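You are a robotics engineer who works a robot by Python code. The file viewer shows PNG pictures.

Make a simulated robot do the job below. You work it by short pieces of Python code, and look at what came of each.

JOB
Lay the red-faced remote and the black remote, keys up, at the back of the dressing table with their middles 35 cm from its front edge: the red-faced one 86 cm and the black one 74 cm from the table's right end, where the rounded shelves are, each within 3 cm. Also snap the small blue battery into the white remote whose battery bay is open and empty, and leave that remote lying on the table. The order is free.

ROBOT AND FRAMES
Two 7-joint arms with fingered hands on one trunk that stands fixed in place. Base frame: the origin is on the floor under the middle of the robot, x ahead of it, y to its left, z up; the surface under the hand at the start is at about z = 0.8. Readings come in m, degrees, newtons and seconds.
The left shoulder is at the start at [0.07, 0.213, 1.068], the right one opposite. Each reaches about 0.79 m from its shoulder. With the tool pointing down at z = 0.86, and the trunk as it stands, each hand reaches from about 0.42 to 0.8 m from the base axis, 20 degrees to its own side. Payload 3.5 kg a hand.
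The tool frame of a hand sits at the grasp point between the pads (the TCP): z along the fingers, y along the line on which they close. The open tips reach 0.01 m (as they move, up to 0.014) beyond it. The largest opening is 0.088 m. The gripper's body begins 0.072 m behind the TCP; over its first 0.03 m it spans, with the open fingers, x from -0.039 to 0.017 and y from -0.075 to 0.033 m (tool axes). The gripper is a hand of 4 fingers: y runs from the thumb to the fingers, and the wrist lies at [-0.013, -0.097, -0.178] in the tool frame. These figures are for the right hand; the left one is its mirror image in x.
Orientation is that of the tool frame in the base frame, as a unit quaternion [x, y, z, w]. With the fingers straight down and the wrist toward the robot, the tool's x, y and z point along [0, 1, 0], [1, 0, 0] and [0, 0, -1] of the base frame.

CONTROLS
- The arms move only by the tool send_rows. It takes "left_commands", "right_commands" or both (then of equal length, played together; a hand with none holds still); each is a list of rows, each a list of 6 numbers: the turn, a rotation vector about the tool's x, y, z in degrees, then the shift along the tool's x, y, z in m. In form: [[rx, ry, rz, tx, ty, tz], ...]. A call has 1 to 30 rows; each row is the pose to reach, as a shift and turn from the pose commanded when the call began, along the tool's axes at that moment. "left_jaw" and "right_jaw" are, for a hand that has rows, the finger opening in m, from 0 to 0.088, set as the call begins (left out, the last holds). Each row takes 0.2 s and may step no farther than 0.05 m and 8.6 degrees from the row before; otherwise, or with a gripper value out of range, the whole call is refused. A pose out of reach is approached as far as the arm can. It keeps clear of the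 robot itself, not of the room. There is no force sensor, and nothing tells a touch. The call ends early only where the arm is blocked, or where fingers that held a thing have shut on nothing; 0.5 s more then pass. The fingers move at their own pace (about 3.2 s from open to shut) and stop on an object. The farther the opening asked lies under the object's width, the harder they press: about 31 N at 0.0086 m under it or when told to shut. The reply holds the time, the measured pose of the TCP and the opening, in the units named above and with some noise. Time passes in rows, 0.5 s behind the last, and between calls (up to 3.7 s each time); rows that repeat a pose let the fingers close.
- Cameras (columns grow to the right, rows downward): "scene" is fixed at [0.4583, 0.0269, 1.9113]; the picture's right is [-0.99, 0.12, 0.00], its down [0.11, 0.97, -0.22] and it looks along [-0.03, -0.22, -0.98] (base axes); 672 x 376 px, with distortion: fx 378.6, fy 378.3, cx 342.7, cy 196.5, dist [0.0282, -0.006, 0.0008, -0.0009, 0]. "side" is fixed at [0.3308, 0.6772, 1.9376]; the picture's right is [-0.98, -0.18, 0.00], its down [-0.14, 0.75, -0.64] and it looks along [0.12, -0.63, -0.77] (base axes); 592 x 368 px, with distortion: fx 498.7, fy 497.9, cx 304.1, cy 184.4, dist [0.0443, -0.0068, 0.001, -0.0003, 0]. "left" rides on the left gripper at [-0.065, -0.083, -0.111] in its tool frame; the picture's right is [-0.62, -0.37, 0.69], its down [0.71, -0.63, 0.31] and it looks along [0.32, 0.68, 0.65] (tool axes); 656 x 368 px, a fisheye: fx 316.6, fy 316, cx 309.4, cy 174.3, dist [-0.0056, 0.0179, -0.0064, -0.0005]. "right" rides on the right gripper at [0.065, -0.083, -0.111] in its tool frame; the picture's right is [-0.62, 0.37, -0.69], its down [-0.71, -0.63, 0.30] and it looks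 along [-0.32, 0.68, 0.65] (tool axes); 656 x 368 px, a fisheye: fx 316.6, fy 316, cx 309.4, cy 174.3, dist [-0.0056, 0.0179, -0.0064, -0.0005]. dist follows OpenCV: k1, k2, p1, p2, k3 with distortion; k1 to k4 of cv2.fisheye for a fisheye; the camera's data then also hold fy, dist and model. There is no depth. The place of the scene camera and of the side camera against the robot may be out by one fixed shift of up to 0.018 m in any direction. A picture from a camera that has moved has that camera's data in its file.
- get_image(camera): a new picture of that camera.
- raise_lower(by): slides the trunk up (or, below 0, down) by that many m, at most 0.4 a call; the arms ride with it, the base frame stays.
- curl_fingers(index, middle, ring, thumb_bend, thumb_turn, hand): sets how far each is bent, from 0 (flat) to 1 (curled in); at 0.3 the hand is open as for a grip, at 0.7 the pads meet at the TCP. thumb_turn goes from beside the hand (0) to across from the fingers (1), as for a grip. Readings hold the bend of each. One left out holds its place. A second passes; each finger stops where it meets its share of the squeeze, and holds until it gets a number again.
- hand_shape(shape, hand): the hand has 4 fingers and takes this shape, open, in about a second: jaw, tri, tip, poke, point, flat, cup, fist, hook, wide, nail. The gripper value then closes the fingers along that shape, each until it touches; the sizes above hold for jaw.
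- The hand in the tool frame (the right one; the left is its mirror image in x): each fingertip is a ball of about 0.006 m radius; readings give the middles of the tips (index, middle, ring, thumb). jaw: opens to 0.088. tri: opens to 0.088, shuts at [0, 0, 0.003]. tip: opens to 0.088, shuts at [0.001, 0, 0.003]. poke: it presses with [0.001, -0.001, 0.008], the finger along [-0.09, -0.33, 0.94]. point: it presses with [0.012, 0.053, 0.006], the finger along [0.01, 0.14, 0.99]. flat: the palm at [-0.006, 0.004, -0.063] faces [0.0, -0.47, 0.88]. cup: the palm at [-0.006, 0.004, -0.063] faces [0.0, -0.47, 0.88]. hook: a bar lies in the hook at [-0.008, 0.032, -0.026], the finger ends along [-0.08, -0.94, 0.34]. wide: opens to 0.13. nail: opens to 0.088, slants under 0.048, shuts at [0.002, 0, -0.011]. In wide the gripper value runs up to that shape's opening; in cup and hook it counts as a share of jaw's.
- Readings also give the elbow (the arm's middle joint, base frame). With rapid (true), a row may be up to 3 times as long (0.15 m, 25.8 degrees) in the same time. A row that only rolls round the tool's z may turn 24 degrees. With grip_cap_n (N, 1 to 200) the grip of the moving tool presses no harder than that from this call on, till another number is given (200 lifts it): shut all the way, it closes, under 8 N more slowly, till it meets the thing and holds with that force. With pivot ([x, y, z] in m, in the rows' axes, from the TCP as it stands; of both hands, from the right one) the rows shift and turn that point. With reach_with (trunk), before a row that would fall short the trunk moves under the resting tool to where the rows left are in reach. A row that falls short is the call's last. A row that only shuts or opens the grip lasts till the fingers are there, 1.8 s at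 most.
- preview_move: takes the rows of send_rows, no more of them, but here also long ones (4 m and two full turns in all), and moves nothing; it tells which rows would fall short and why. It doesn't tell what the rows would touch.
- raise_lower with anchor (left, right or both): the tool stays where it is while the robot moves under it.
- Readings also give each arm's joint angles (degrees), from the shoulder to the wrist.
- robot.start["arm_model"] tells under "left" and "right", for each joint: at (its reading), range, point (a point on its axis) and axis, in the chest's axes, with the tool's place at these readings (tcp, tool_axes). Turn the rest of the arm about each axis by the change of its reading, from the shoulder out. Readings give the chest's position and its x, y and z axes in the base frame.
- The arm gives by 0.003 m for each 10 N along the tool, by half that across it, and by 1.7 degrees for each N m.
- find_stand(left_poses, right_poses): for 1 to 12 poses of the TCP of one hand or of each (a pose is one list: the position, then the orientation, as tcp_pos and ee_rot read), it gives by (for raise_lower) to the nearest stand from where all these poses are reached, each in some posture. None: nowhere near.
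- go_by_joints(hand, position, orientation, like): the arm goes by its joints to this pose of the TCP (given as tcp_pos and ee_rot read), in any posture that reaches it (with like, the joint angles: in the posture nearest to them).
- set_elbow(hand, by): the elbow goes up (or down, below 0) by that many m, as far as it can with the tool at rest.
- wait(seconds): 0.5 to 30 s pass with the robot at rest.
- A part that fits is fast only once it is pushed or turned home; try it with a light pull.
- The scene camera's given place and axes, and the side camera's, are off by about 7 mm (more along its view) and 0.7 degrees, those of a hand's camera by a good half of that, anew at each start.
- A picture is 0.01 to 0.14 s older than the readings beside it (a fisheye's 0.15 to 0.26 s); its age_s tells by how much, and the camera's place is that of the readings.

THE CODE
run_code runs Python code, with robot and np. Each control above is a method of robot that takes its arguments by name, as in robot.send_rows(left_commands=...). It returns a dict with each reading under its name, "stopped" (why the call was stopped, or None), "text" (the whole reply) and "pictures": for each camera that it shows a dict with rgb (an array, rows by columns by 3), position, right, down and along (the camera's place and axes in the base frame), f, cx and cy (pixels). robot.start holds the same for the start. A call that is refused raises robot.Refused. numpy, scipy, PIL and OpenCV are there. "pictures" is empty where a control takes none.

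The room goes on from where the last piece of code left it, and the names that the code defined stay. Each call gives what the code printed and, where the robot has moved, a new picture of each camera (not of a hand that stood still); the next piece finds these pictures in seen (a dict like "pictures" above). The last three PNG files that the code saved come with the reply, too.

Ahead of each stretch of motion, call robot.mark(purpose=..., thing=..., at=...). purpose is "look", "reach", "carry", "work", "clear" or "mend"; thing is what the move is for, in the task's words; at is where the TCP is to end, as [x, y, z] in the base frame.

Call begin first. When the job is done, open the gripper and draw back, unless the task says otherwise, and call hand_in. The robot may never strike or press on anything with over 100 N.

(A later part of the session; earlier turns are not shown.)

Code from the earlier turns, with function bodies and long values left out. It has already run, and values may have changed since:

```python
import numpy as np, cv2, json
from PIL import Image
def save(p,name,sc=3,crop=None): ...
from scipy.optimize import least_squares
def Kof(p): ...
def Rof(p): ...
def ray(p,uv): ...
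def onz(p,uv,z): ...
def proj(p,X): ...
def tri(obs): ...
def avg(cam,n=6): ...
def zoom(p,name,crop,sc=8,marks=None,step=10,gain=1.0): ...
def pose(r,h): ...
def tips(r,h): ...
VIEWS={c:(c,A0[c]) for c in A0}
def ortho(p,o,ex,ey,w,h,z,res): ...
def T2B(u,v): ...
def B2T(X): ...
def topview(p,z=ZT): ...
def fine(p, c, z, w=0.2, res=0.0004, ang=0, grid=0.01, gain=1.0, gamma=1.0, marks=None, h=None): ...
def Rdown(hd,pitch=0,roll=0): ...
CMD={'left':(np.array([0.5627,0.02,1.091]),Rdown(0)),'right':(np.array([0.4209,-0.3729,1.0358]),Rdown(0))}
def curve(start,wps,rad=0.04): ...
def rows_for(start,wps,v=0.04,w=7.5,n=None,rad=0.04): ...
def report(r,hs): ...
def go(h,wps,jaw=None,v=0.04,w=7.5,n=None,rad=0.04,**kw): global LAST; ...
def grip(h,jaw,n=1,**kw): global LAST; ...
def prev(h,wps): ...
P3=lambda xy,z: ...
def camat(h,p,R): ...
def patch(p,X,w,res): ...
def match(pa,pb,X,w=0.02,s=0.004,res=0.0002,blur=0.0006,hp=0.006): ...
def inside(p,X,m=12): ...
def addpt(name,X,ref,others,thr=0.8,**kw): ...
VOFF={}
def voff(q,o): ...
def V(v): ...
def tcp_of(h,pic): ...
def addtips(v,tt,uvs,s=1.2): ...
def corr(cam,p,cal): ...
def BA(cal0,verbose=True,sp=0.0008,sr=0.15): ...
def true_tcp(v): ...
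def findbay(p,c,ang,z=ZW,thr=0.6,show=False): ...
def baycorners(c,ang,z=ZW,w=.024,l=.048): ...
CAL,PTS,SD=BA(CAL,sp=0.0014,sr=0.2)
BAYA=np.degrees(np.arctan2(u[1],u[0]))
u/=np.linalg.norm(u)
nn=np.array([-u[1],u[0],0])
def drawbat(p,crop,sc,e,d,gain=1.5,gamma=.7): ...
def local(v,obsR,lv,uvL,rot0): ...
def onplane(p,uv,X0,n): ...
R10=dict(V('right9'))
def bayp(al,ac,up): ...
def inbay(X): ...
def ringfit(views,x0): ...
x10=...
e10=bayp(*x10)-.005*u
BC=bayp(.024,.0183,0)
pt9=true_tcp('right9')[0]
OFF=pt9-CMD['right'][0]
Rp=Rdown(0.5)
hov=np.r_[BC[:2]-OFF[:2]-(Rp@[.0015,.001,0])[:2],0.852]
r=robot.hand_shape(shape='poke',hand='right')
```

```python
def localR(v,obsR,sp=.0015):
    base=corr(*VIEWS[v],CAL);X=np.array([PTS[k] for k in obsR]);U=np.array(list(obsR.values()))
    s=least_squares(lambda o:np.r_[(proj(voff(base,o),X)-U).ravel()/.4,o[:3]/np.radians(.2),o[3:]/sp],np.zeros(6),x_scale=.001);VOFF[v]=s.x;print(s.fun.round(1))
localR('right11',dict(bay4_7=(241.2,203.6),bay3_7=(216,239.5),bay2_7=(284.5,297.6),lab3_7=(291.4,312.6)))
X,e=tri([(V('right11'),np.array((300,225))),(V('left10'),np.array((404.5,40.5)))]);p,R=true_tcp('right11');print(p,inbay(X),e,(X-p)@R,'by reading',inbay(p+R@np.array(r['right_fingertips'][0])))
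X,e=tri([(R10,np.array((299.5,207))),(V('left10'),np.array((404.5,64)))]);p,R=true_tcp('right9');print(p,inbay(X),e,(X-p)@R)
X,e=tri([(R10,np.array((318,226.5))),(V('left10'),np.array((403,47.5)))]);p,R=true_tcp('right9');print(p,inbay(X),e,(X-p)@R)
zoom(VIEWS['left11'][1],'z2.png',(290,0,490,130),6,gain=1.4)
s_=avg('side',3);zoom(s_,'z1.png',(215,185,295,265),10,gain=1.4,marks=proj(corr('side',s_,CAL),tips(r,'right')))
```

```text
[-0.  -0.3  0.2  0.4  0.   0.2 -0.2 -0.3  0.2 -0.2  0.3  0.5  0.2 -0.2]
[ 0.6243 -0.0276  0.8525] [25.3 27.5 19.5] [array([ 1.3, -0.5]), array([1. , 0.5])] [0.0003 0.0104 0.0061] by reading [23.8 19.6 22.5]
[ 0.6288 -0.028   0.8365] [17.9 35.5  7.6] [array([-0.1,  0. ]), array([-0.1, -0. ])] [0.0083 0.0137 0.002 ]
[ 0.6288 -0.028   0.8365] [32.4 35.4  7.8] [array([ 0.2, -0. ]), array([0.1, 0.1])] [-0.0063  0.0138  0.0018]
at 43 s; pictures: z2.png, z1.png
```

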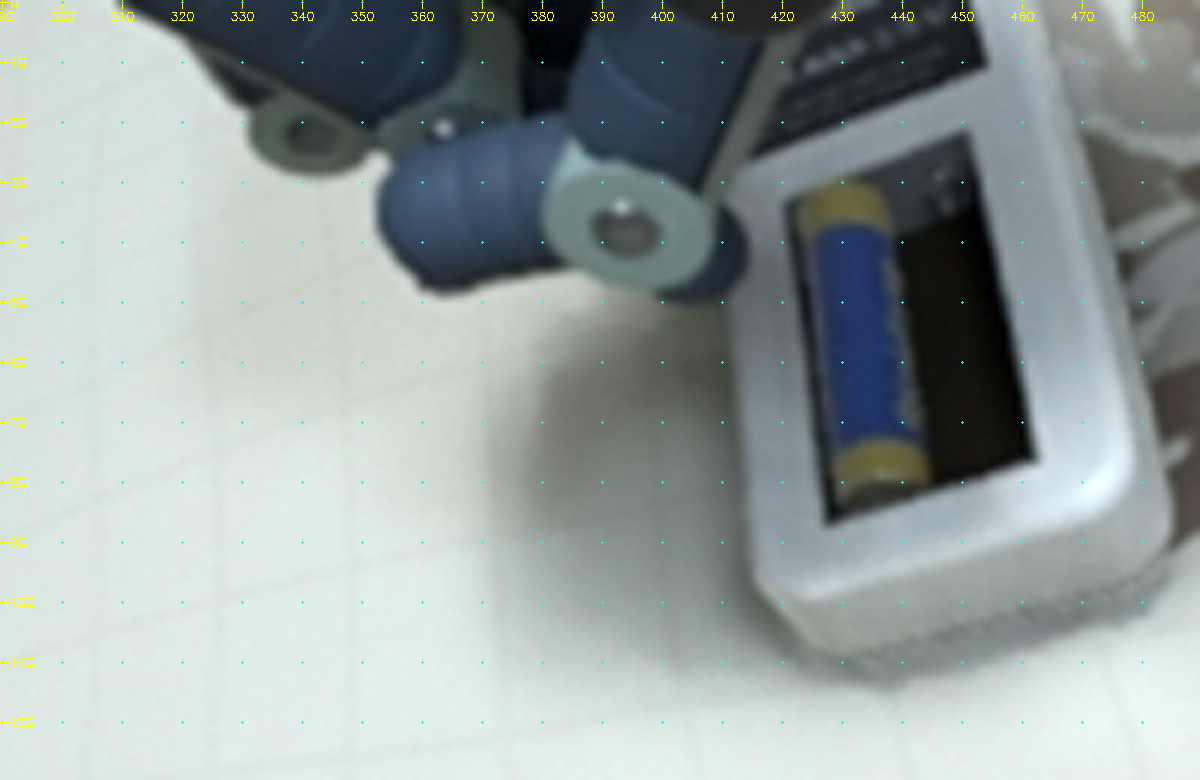

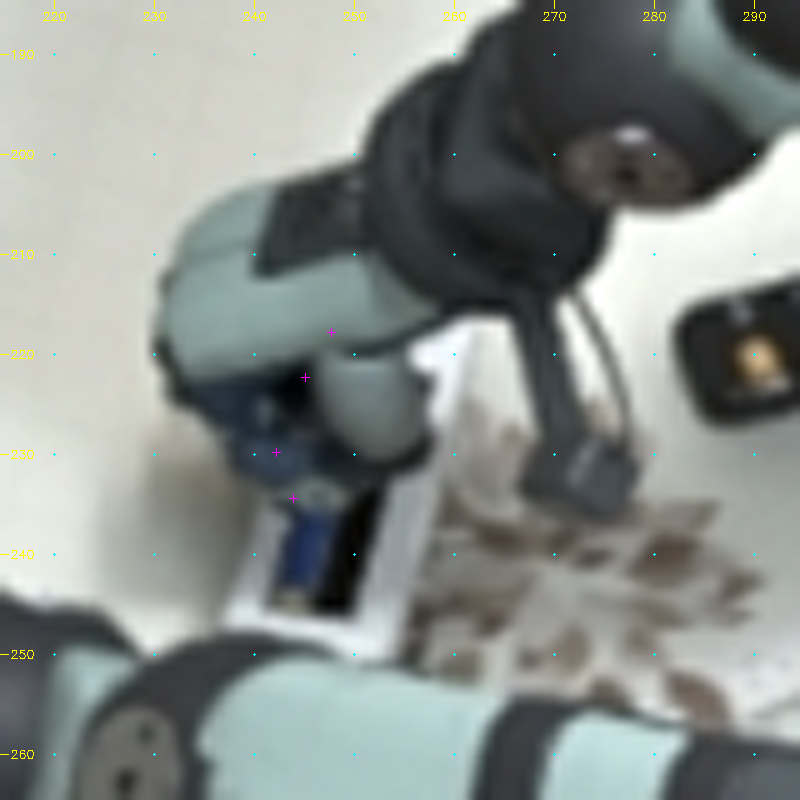

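```python
tgt=CMD['right'][0]-0.0008*nn;tgt[2]=0.8405
robot.mark(purpose='reach',thing='small blue battery',at=tgt.tolist())
r=go('right',[(tgt,Rp)],n=3);r12=r
for c in('right','left'): VIEWS[c+'12']=(c,avg(c,1))
zoom(VIEWS['right12'][1],'z1.png',(210,175,350,315),7,gain=1.4,marks=proj(V('right12'),np.r_[tips(r,'right'),[PTS[k] for k in('bay2_7','bay3_7','bay4_7')]]))
zoom(VIEWS['left12'][1],'z2.png',(370,0,480,110),9,gain=1.6,marks=proj(V('left10'),np.r_[tips(r,'right'),[PTS[k] for k in('bay2_7','bay3_7','bay4_7')]]))
```

```text
3 rows
t 43.9 stopped: None
right [ 0.6226 -0.0275  0.8418] err mm [-0.4  1.7  1.3] rot err [ 0.08 -0.24  0.01] open 0.0 poke [0.71, 0.93, 0.95, 1.0, 1.0]
 tips [[0.0013, -0.0005, 0.0019], [-0.0069, -0.0036, -0.0396], [-0.0217, -0.0063, -0.0465], [0.0047, -0.0033, -0.0343]] 
 joints [122.4, -8.0, 30.2, 79.0, 30.7, -4.8, 1.9] elbow [0.3295, -0.1561, 1.1996] chest [0.0044, 0.0008, 1.0666]
at 44 s; pictures: scene, right, side, z1.png, z2.png
```

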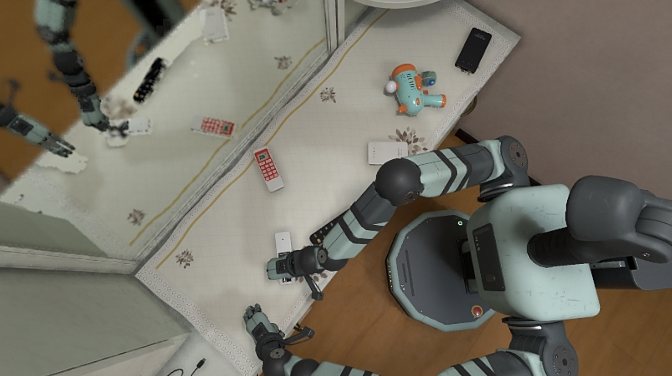

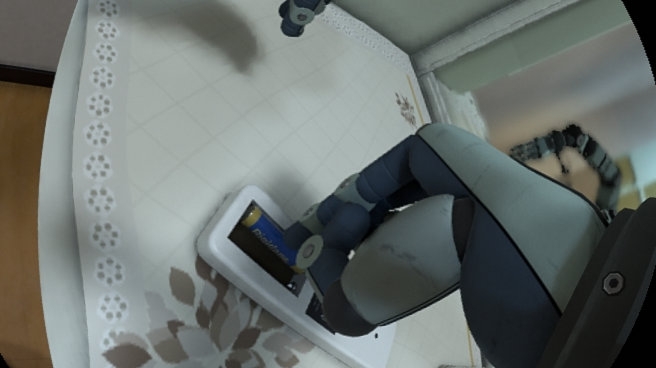

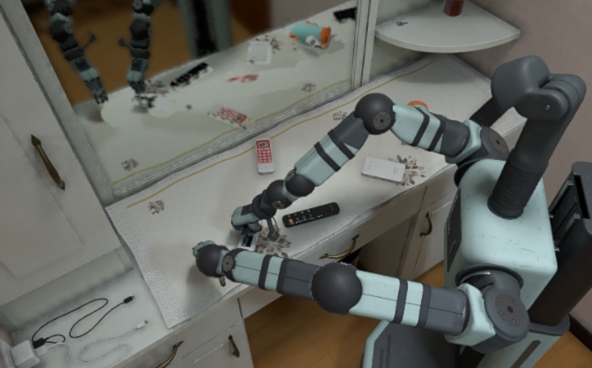

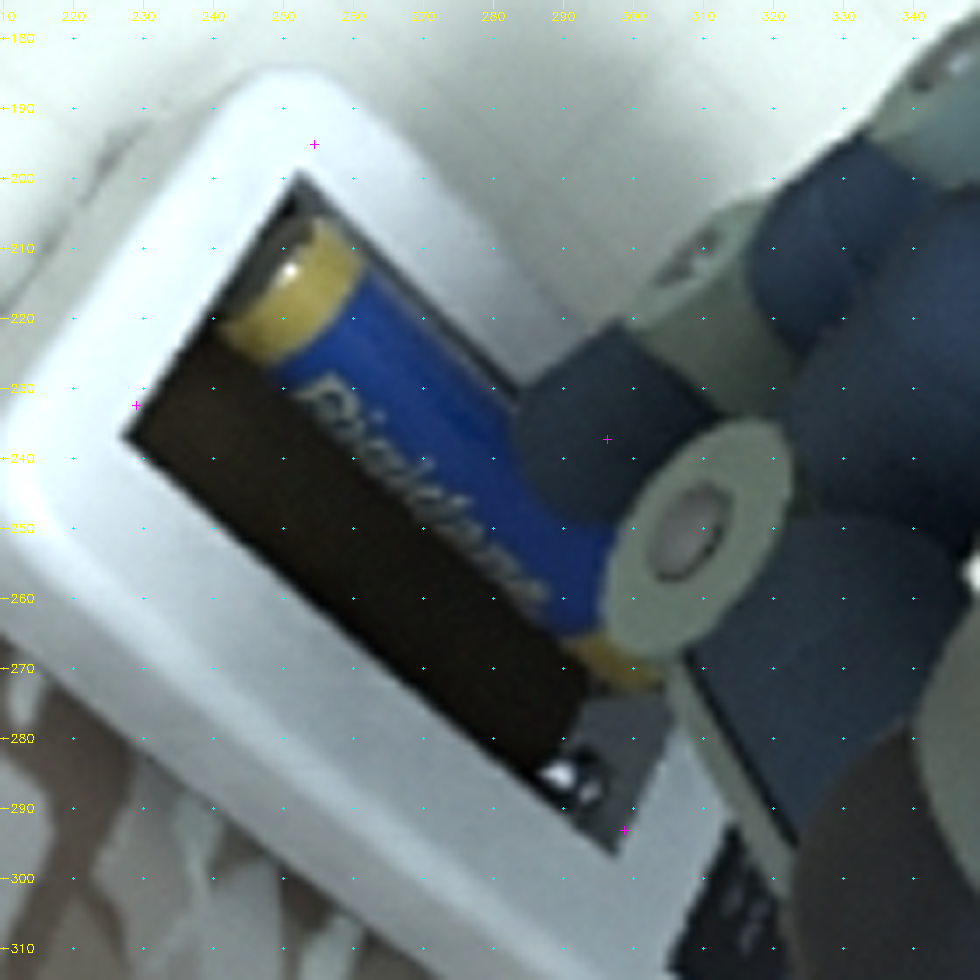

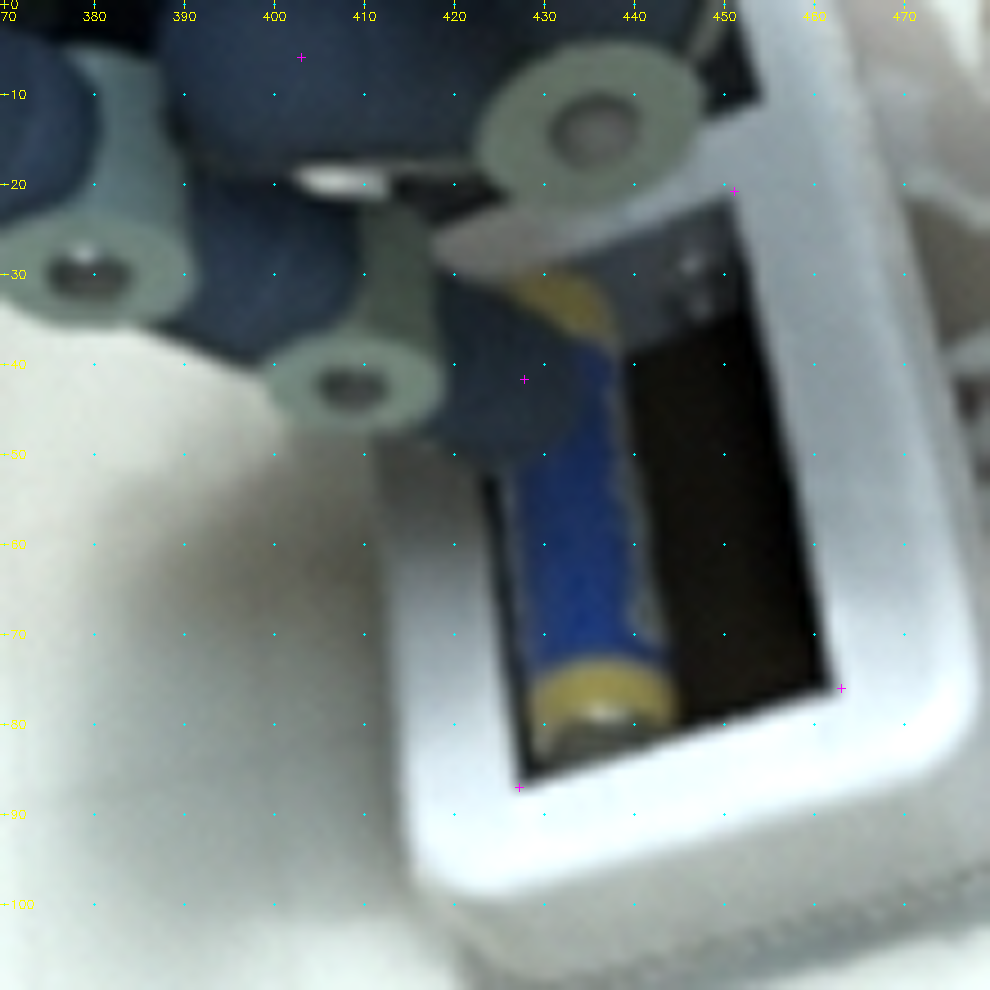

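```python
localR('right12',dict(bay4_7=(252.3,198.6),bay3_7=(226.6,236.8),bay2_7=(297.7,297.4)))
X,e=tri([(V('right12'),np.array((294.5,237.7))),(V('left10'),np.array((424.5,41.5)))]);p,R=true_tcp('right12');print(p,inbay(X),e,(X-p)@R,'by reading',inbay(p+R@np.array(r['right_fingertips'][0])))
X12=X
```

```text
[ 0.2  0.3  0.2 -0.4 -0.4 -0.   0.3 -0.4 -0.1  1.6  0.1 -0.3]
[ 0.6243 -0.0276  0.8423] [22.6 15.9 14.8] [array([ 1.5, -0.4]), array([1. , 0.6])] [ 0.0029 -0.0013  0.0006] by reading [24.2 16.7 13.5]
at 44 s; pictures: none, as the robot has not moved
```

```python
a=CMD['right'][0]+0.0014*nn;a[2]=0.837;b=a.copy();b[2]=0.8265
robot.mark(purpose='work',thing='small blue battery',at=b.tolist())
r=go('right',[(a,Rp),(b,Rp)],n=7,rad=0.002);r13=r
for c in('right','left'): VIEWS[c+'13']=(c,avg(c,1))
zoom(VIEWS['right13'][1],'z1.png',(210,175,350,315),7,gain=1.4)
L13=dict(V('left10'));L13['rgb']=VIEWS['left13'][1]['rgb']
Image.fromarray(drawbat(L13,(380,0,490,110),9,e10,u,gain=1.3)).save('z2.png')
```

```text
7 rows
t 45.8 stopped: None
right [ 0.6253 -0.0282  0.8322] err mm [0.9 1.  5.7] rot err [-0.08 -0.24  0.01] open 0.0 poke [0.71, 0.93, 0.95, 1.0, 1.0]
 tips [[0.0017, -0.0015, 0.0024], [-0.0069, -0.0036, -0.0396], [-0.0217, -0.0063, -0.0465], [0.0047, -0.0033, -0.0343]] 
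 joints [120.6, -8.3, 29.6, 78.0, 30.2, -3.7, 1.9] elbow [0.3341, -0.1563, 1.1954] chest [0.0038, 0.0008, 1.0666]
at 46 s; pictures: scene, right, side, z1.png, z2.png
```

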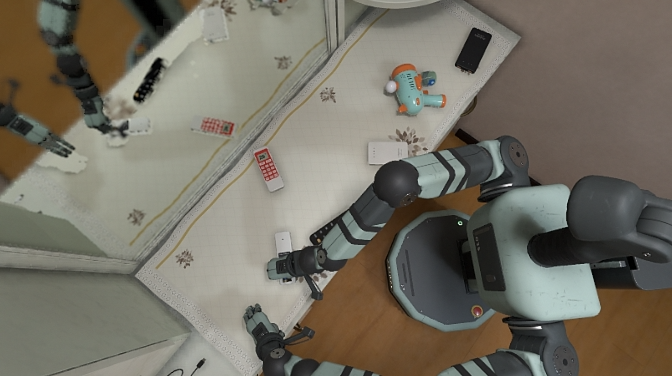

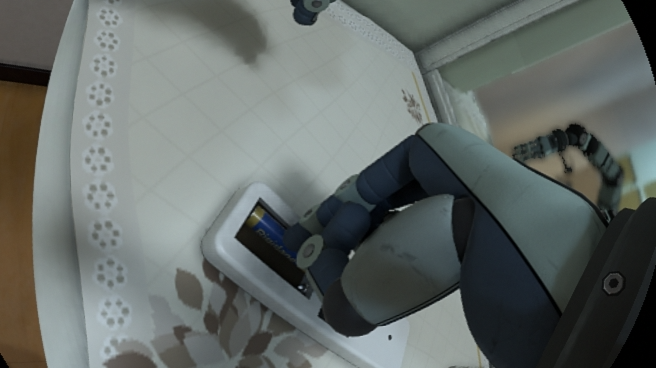

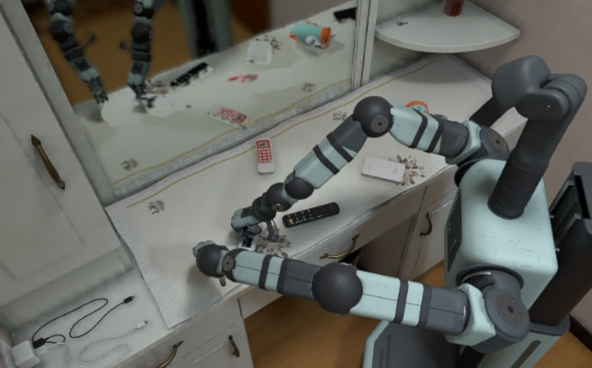

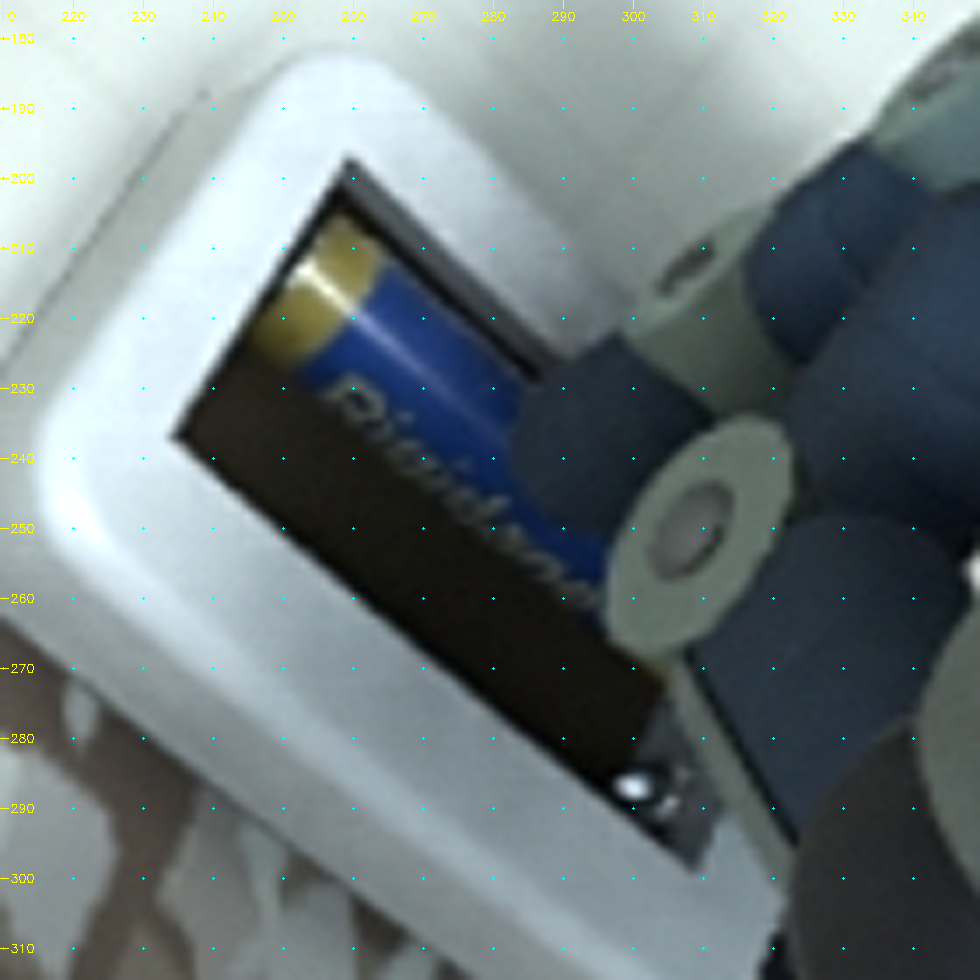

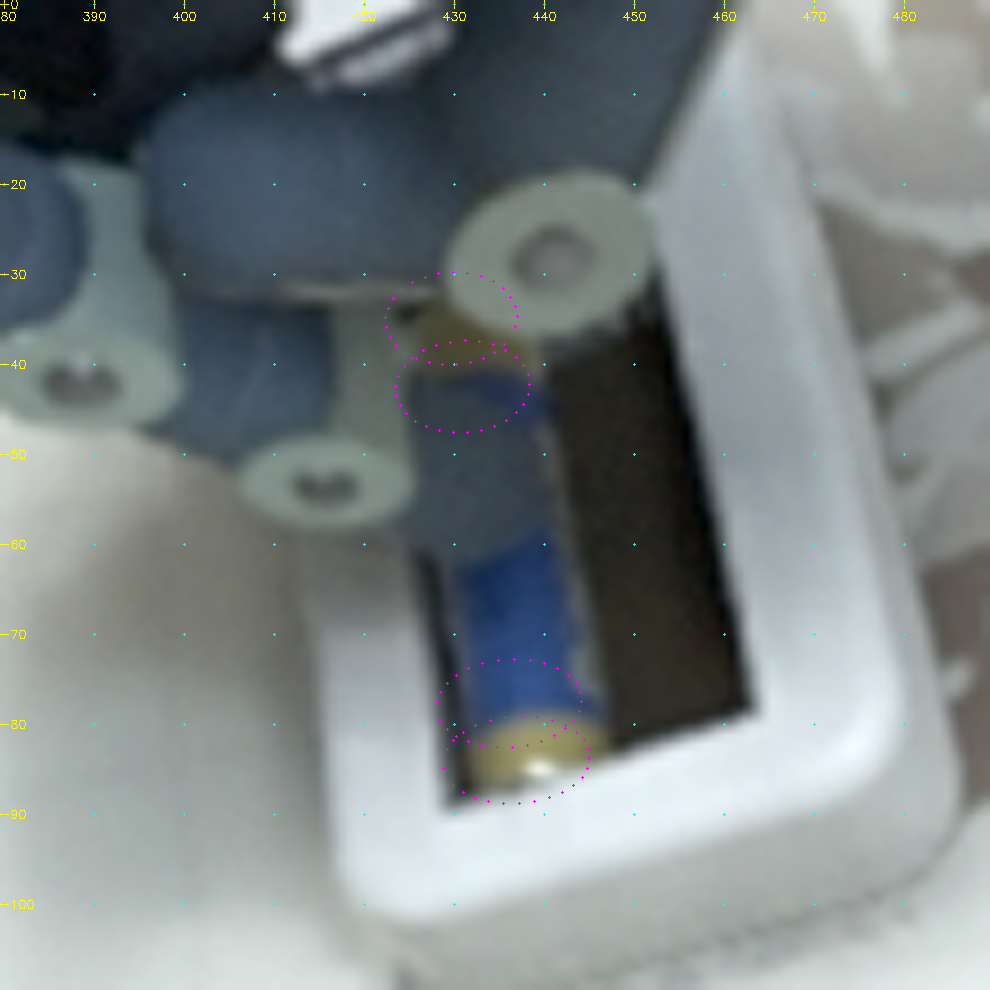

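```python
up=CMD['right'][0].copy();up[2]=0.862
robot.mark(purpose='clear',thing='small blue battery',at=up.tolist())
dz=up[2]-CMD['right'][0][2]
r=robot.send_rows(right_commands=[[0,0,0,0,0,-z] for z in(.004,.008,.014,.026,.033,dz)]);CMD['right']=(up,Rp);report(r,['right']);r14=r
for c in('right','left'): VIEWS[c+'14']=(c,avg(c,2))
zoom(VIEWS['right14'][1],'z1.png',(190,175,330,315),7,gain=1.4)
L14=dict(V('left10'));L14['rgb']=VIEWS['left14'][1]['rgb']
Image.fromarray(drawbat(L14,(380,0,490,110),9,e10,u,gain=1.3)).save('z2.png')
```

```text
t 47.3 stopped: None
right [ 0.624  -0.0294  0.8627] err mm [-0.4 -0.2  0.7] rot err [ 0.24 -0.24  0.01] open 0.0 poke [0.71, 0.93, 0.95, 1.0, 1.0]
 tips [[0.0026, 0.0012, 0.0028], [-0.0069, -0.0036, -0.0396], [-0.0217, -0.0063, -0.0465], [0.0047, -0.0033, -0.0343]] 
 joints [124.9, -7.6, 30.7, 79.0, 31.1, -7.3, 1.5] elbow [0.3251, -0.1551, 1.2126] chest [0.0043, 0.0008, 1.0666]
at 47 s; pictures: scene, right, side, z1.png, z2.png
```

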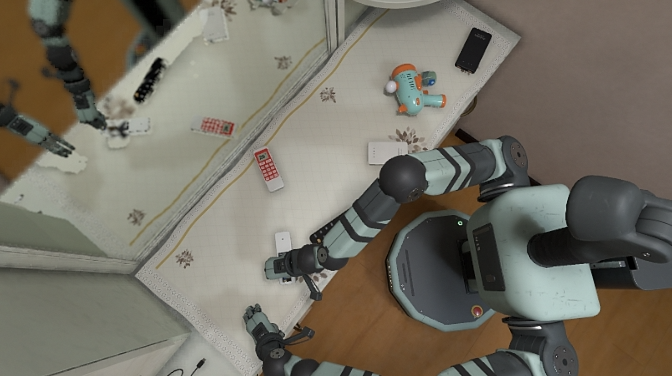

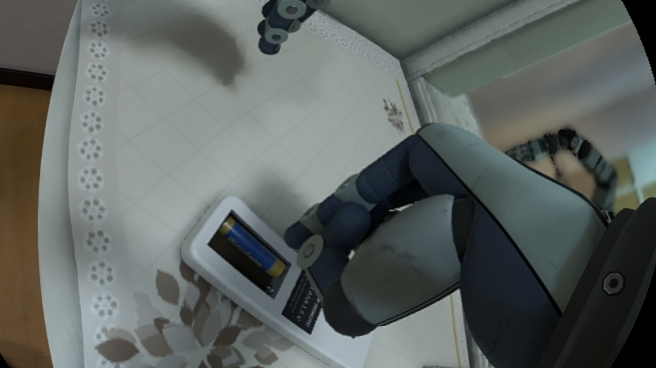

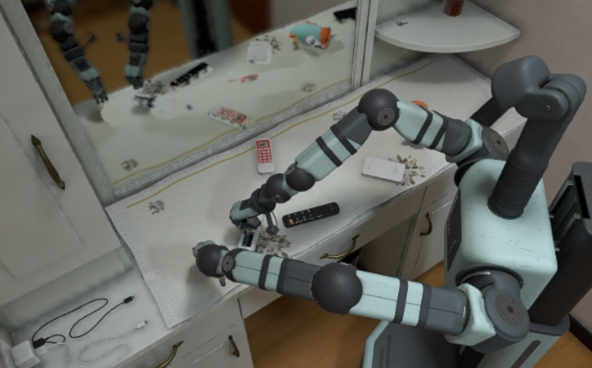

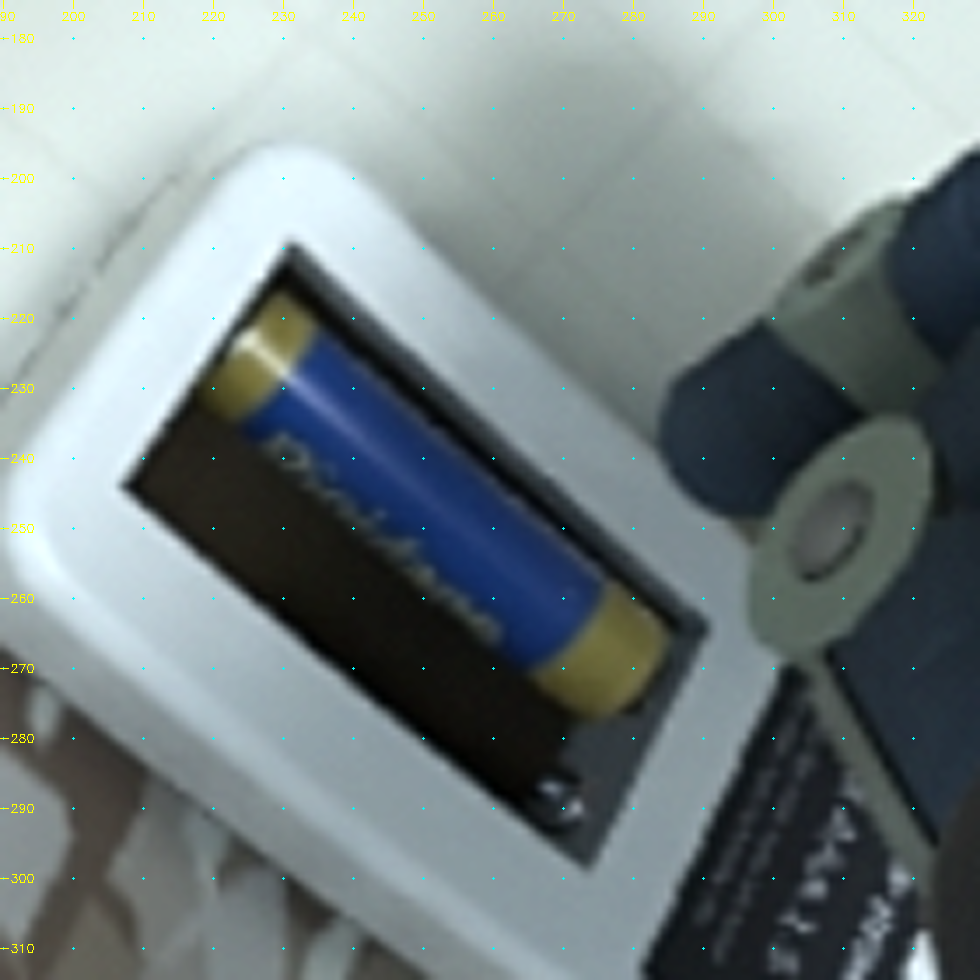

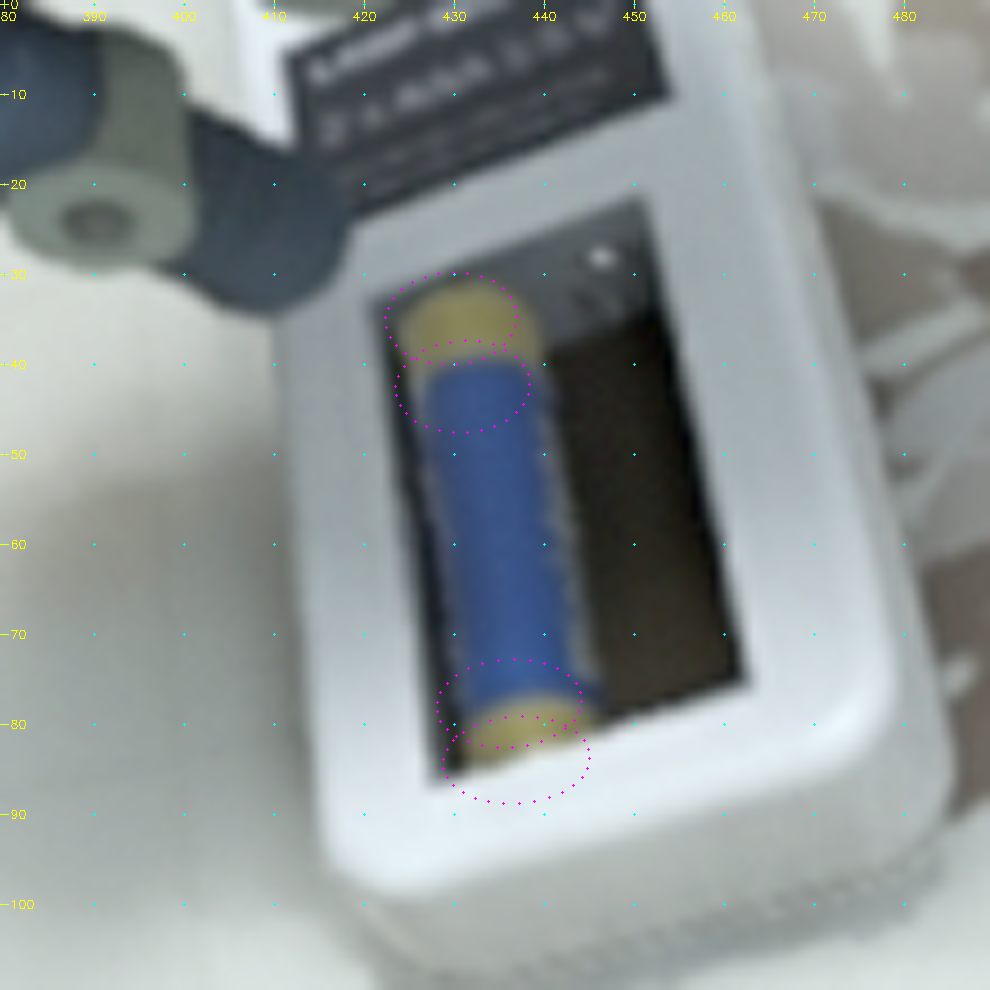

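```python
def ringpts(p,x0,side):
    # gold/blue boundary points, found along the battery's axis on its visible side
    rgb=p['rgb'].astype(np.float32);ch=(rgb[...,2]-rgb[...,0]);out=[]
    c=bayp(*x0);v=p['position']-c;t0=np.arctan2(v[2],v@nn)
    for t in t0+np.radians(np.linspace(-50,50,9)):
        s=np.linspace(-.0035,.0035,71);X=c+.00525*(np.cos(t)*nn+np.sin(t)*np.array([0,0,1]))+np.outer(s,u)
        uv=proj(p,X).astype(np.float32);val=cv2.remap(ch,uv[None,:,0],uv[None,:,1],cv2.INTER_CUBIC)[0]
        g=np.gradient(cv2.GaussianBlur(val[None],(0,0),4)[0])*side;w=np.clip(g-.5*g.max(),0,None);out.append((uv*w[:,None]).sum(0)/w.sum())
    return out
def corners(p,dz=0):
    c,a,sz=findbay(p,bayp(.024,.012,0)[:2],BAYA,z=PTS['bay3_7'][2],thr=.62);return inbay(P3(c,PTS['bay3_7'][2])),round(a,2),sz
localR('right14',dict(bay4_7=(231.2,208.4),bay3_7=(206.5,244),bay2_7=(273.7,299.2)))
L11=dict(V('left10'));L11['rgb']=VIEWS['left11'][1]['rgb']
print(corners(L11),corners(L14))
L14s=dict(L14);sh=cv2.phaseCorrelate(L11['rgb'][50:110,448:490].mean(2),L14['rgb'][50:110,448:490].mean(2))[0];print(sh);L14s['cx']+=0.4;L14s['cy']+=-0.3
for nm,Rv,Lv,z in[('before',V('right11'),L11,-.003),('after',V('right14'),L14s,-.006)]:
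    print(nm)
    for al,side in[(.0073,1),(.0383,-1)]:
        x0=np.array([al,.0185,z]);ringfit([(Rv,ringpts(Rv,x0,side)),(Lv,ringpts(Lv,x0,side))],x0)
print('floor',inbay(onplane(L14s,(444.5,37),PTS['bay2_7'],u)),inbay(onplane(V('right14'),(270.5,280.5),PTS['bay2_7'],u)))
e14=bayp(.0023,.0182,-.0062)
Image.fromarray(np.hstack([drawbat(V('right14'),(200,205,300,305),8,e14,u),drawbat(L14s,(395,0,475,100),8,e14,u)])).save('z1.png')
```

```text
[ 0.2  0.6  0.3 -0.9 -0.5  0.3  0.5 -0.3 -0.3  1.1  0.7 -0.6]
(array([28.4, 16.7,  0. ]), np.float64(-89.22), array([0.0331, 0.0571])) (array([24.4, 12.2,  0. ]), np.float64(-88.72), array([0.0248, 0.0482]))
(0.6897194437168004, -0.26384480779927344)
before
[ 7.  18.5 -2.8] [ 0.1  0.1  0.1 -0.  -0.1 -0.1  0.   0.  -0.  -0.2  0.   0.  -0.   0.   0.   0.   0.1 -0.1]
[38.1 18.2 -2.4] [ 0.  -0.1 -0.   0.1  0.  -0.   0.  -0.  -0.1 -0.1  0.  -0.  -0.1  0.   0.2  0.1 -0.  -0.2]
after
[ 6.8 18.8 -7.7] [-0.1  0.1  0.2  0.2  0.2 -0.  -0.1 -0.2 -0.3 -0.3 -0.2  0.1  0.1  0.2  0.1  0.1  0.1 -0.2]
[37.9 18.2 -5.2] [-0.1  0.   0.1  0.1  0.2  0.  -0.  -0.1 -0.2 -0.3 -0.1  0.1  0.2  0.1  0.1  0.  -0.  -0.1]
floor [ 48.3  11.2 -12.7] [ 48.3  13.5 -12.1]
at 47 s; pictures: z1.png
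```

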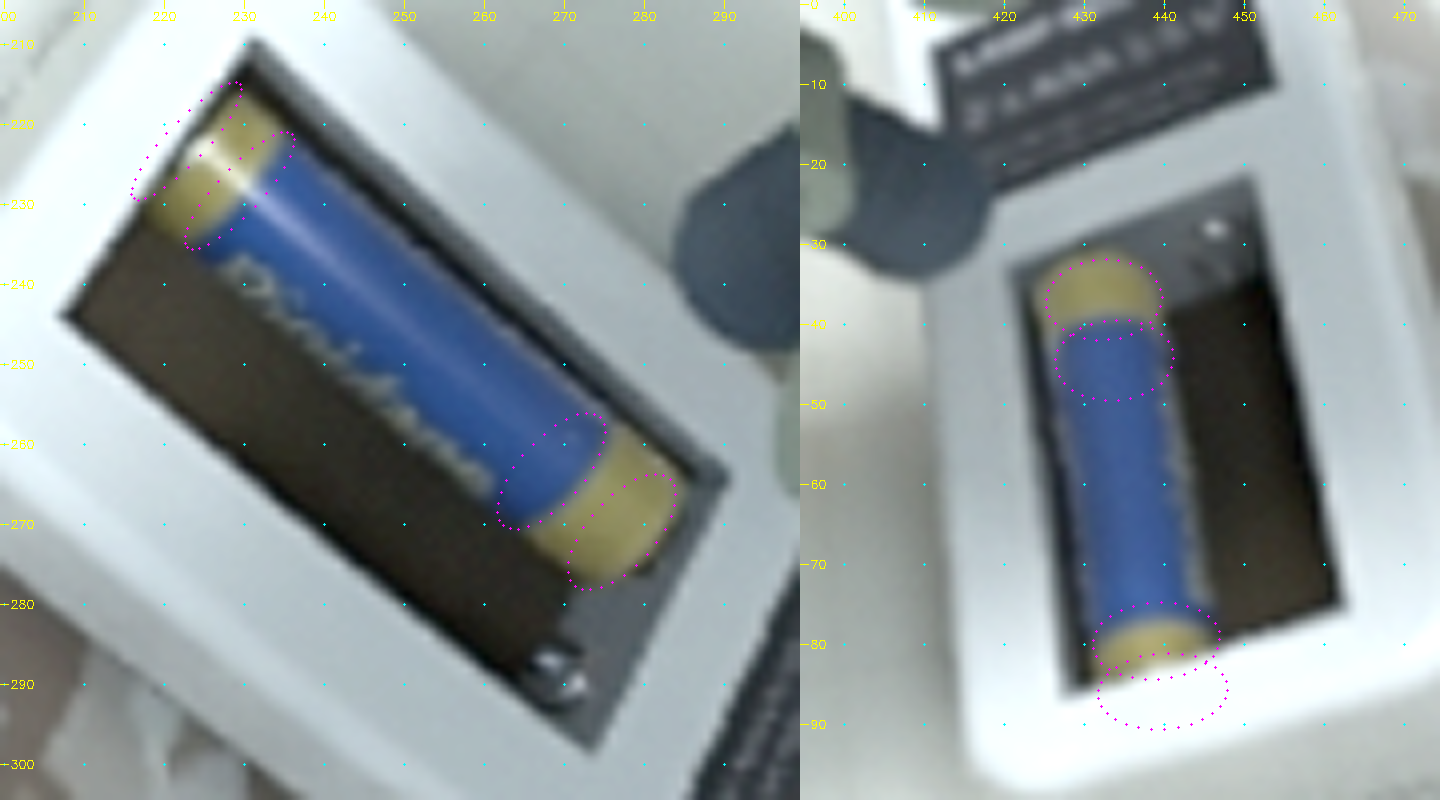

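```python
a=CMD['right'][0]+0.0135*u-0.0003*nn;a[2]=0.837;b=a.copy();b[2]=0.825
robot.mark(purpose='work',thing='small blue battery',at=b.tolist())
st=CMD['right'];pts=[st[0]+(a-st[0])*[.45,.45,.25],st[0]+(a-st[0])*[.9,.9,.65],a+[0,0,.002]]+[np.r_[a[:2],z] for z in(.8355,.833,.8305,.828,.826,.825)]
r=robot.send_rows(right_commands=[[0,0,0]+((p-st[0])@st[1]).tolist() for p in pts]);CMD['right']=(b,Rp);report(r,['right']);r15=r
for c in('right','left'): VIEWS[c+'15']=(c,avg(c,1))
zoom(VIEWS['right15'][1],'z1.png',(190,155,340,305),7,gain=1.4)
L15=dict(V('left10'));L15['rgb']=VIEWS['left15'][1]['rgb']
Image.fromarray(drawbat(L15,(380,0,490,110),9,e14,u,gain=1.3)).save('z2.png')
```

```text
t 49.3 stopped: None
right [ 0.6246 -0.044   0.8281] err mm [ 0.2 -1.3  3.1] rot err [-0.08 -0.08 -0.07] open 0.0 poke [0.71, 0.93, 0.95, 1.0, 1.0]
 tips [[0.0019, 0.0001, 0.0027], [-0.0069, -0.0036, -0.0396], [-0.0217, -0.0063, -0.0465], [0.0047, -0.0033, -0.0343]] 
 joints [120.9, -6.6, 28.6, 79.7, 29.0, -2.6, 1.1] elbow [0.3334, -0.1666, 1.1974] chest [0.0039, 0.0006, 1.0667]
at 49 s; pictures: scene, right, side, z1.png, z2.png
```

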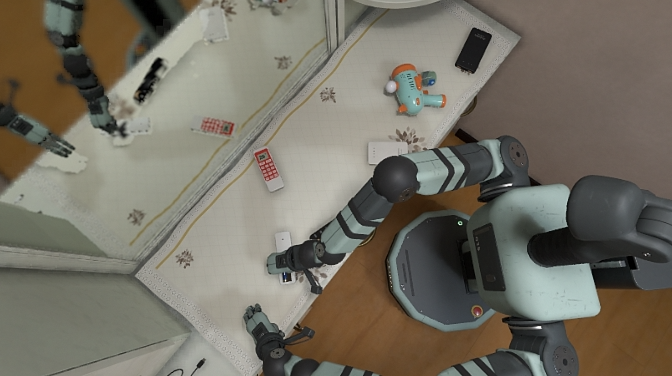

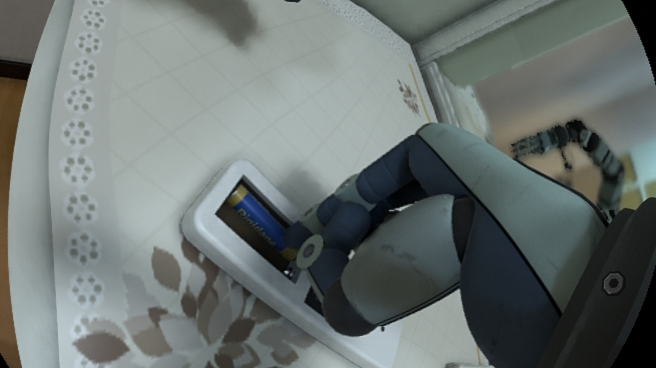

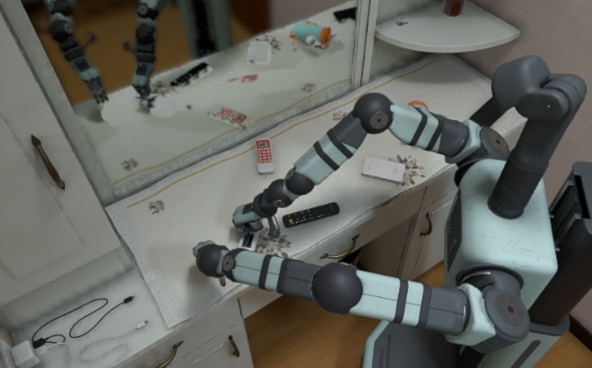

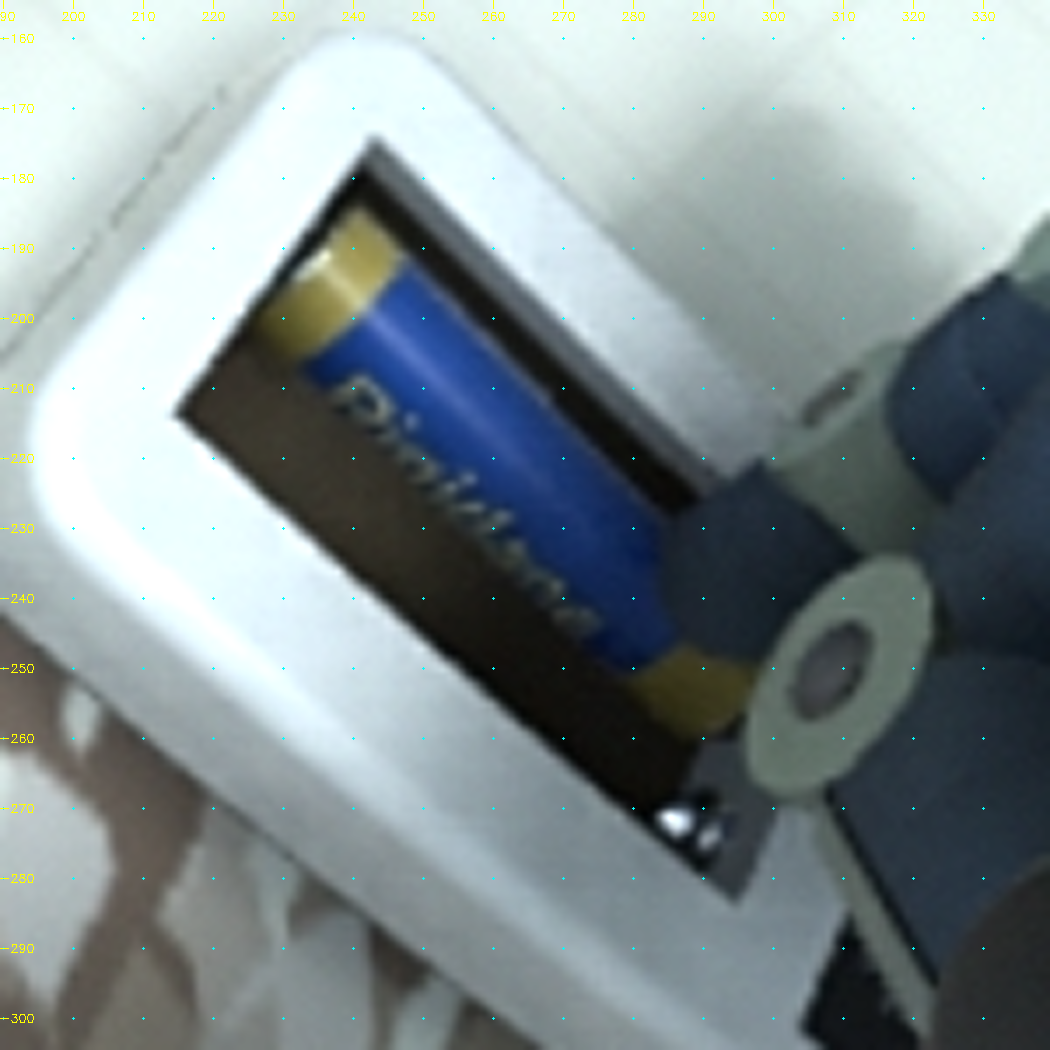

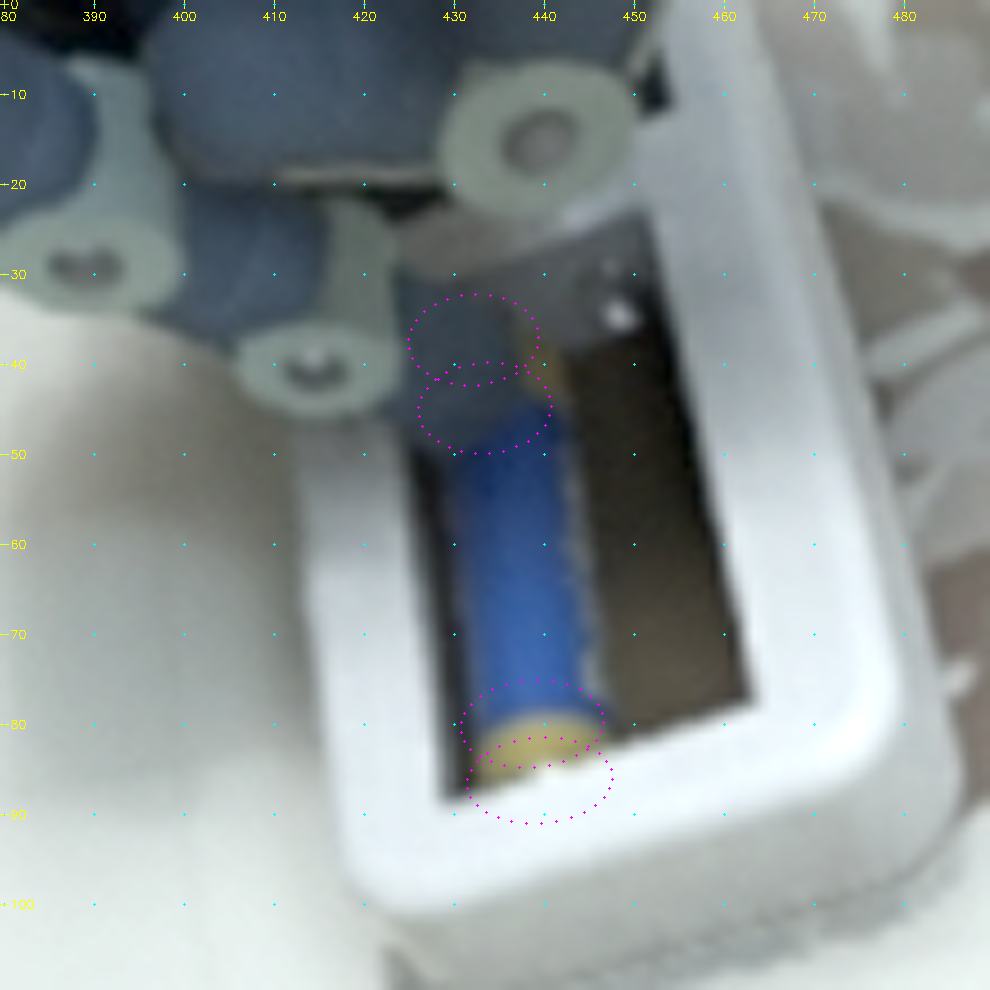

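```python
localR('right15',dict(bay4_7=(243,173.6),bay3_7=(214,213.5),bay2_7=(294.8,284),lab3_7=(303.5,301.3)),sp=.003)
L15s=dict(L15);d_=np.mean([np.array(a)-proj(L15,PTS[k]) for k,a in dict(bay4_7=(428.6,89.4),bay3_7=(464,78),bay2_7=(452,22)).items()],0);print(d_);L15s['cx']+=d_[0];L15s['cy']+=d_[1]
Rv=V('right15');x0=np.array([.007,.0185,-.0077]);xn=ringfit([(Rv,ringpts(Rv,x0,1)),(L15s,ringpts(L15s,x0,1))],x0)
ims=[]
for dz in (0,.0015):
    d=u*.031+[0,0,dz];d/=np.linalg.norm(d);e=bayp(*xn)-.005*d
    ims.append(np.hstack([drawbat(Rv,(215,175,315,275),6,e,d),drawbat(L15s,(395,0,475,100),6,e,d)]))
Image.fromarray(np.vstack(ims)).save('z1.png')
print(true_tcp('right15')[0],tcp_of('right',VIEWS['right15'][1])[0],tcp_of('right',VIEWS['right13'][1])[0])
```

```text
[ 1.6 -0.8  0.3 -0.3 -0.2  0.4 -1.8  0.8  1.5 -0.7 -2.1  0.4  0.4  0.5]
[1.1307 1.8855]
[ 6.9 18.6 -7.8] [-0.1 -0.2  0.1  0.1  0.1  0.1  0.1 -0.  -0.1 -0.2 -0.   0.1  0.1  0.1  0.1  0.1 -0.  -0.3]
[ 0.6267 -0.0417  0.8296] [ 0.6257 -0.0429  0.8283] [ 0.6251 -0.0283  0.8312]
at 49 s; pictures: z1.png
```

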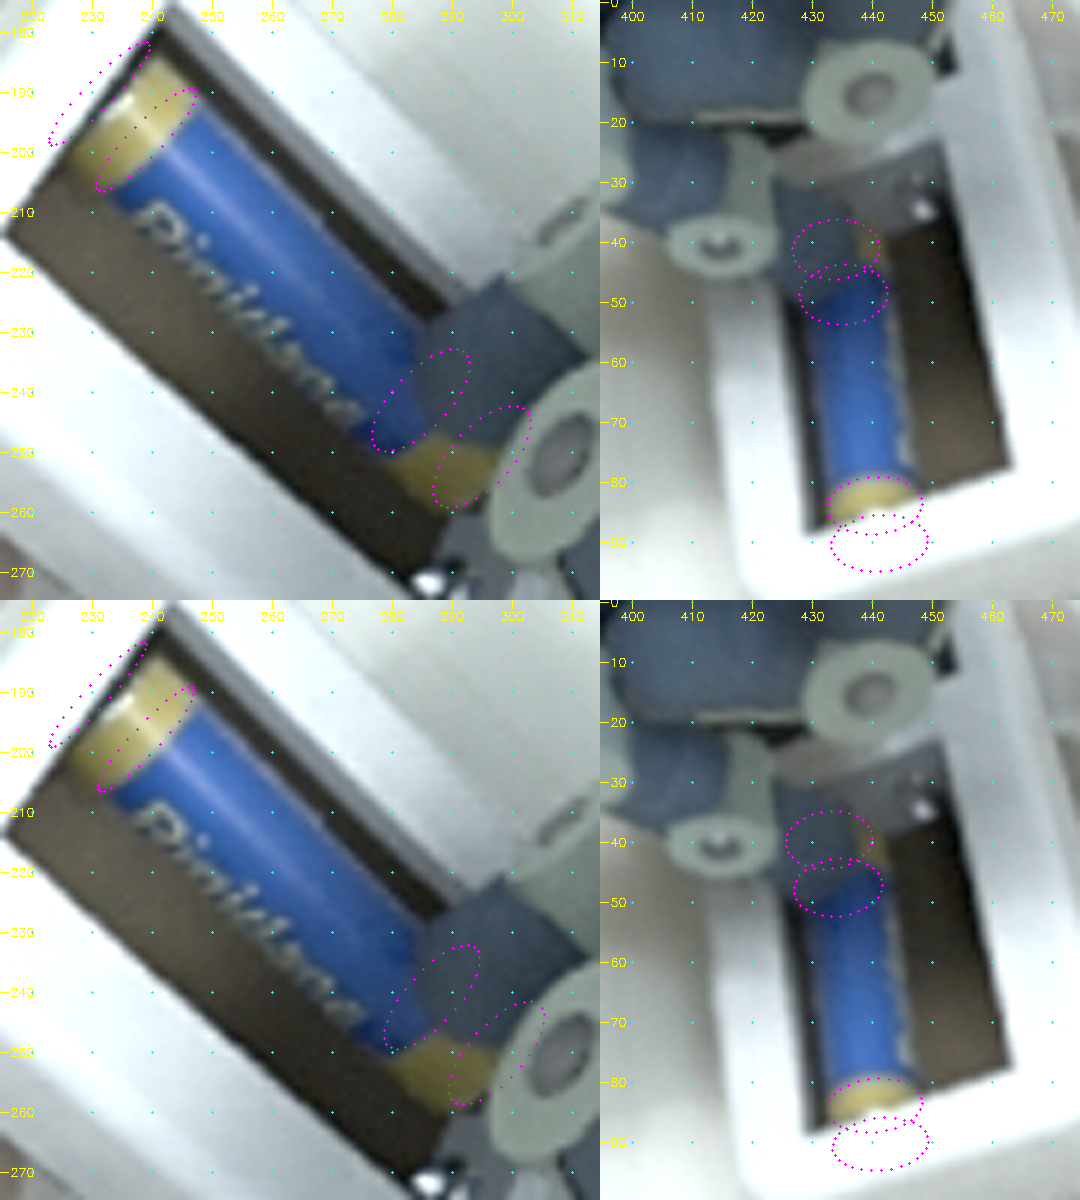

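```python
b=CMD['right'][0]-[0,0,.0025]
robot.mark(purpose='work',thing='small blue battery',at=b.tolist())
r=go('right',[(b,Rp)],n=2)
up=b.copy();up[2]=0.862;dz=up[2]-b[2]
robot.mark(purpose='clear',thing='small blue battery',at=up.tolist())
r=robot.send_rows(right_commands=[[0,0,0,0,0,-z] for z in(.004,.009,.016,.028,.036,dz)]);CMD['right']=(up,Rp);report(r,['right']);r16=r
for c in('right','left'): VIEWS[c+'16']=(c,avg(c,2))
zoom(VIEWS['right16'][1],'z1.png',(170,165,310,305),7,gain=1.4)
L16=dict(V('left10'));L16['rgb']=VIEWS['left16'][1]['rgb']
Image.fromarray(drawbat(L16,(380,0,490,110),9,bayp(.0019,.0186,-.0077),u,gain=1.3)).save('z2.png')
```

```text
2 rows
t 49.9 stopped: None
right [ 0.6254 -0.0422  0.8265] err mm [1.  0.5 4. ] rot err [-0.24 -0.08  0.01] open 0.0 poke [0.71, 0.93, 0.95, 1.0, 1.0]
 tips [[0.0023, 0.0007, 0.0025], [-0.0069, -0.0036, -0.0396], [-0.0217, -0.0063, -0.0465], [0.0047, -0.0033, -0.0343]] 
 joints [120.6, -6.7, 28.6, 79.4, 29.0, -2.5, 1.2] elbow [0.334, -0.1624, 1.194] chest [0.0044, -0.0002, 1.0667]
t 51.4 stopped: None
right [ 0.6236 -0.0418  0.8629] err mm [-0.8  0.9  0.9] rot err [ 0.16 -0.16  0.01] open 0.0 poke [0.71, 0.93, 0.95, 1.0, 1.0]
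 tips [[0.002, 0.0008, 0.0032], [-0.0069, -0.0036, -0.0396], [-0.0217, -0.0063, -0.0465], [0.0047, -0.0033, -0.0343]] 
 joints [125.6, -6.0, 29.7, 80.7, 29.9, -6.5, 0.9] elbow [0.3212, -0.1676, 1.2144] chest [0.0047, -0.0003, 1.0662]
at 51 s; pictures: scene, right, side, z1.png, z2.png
```

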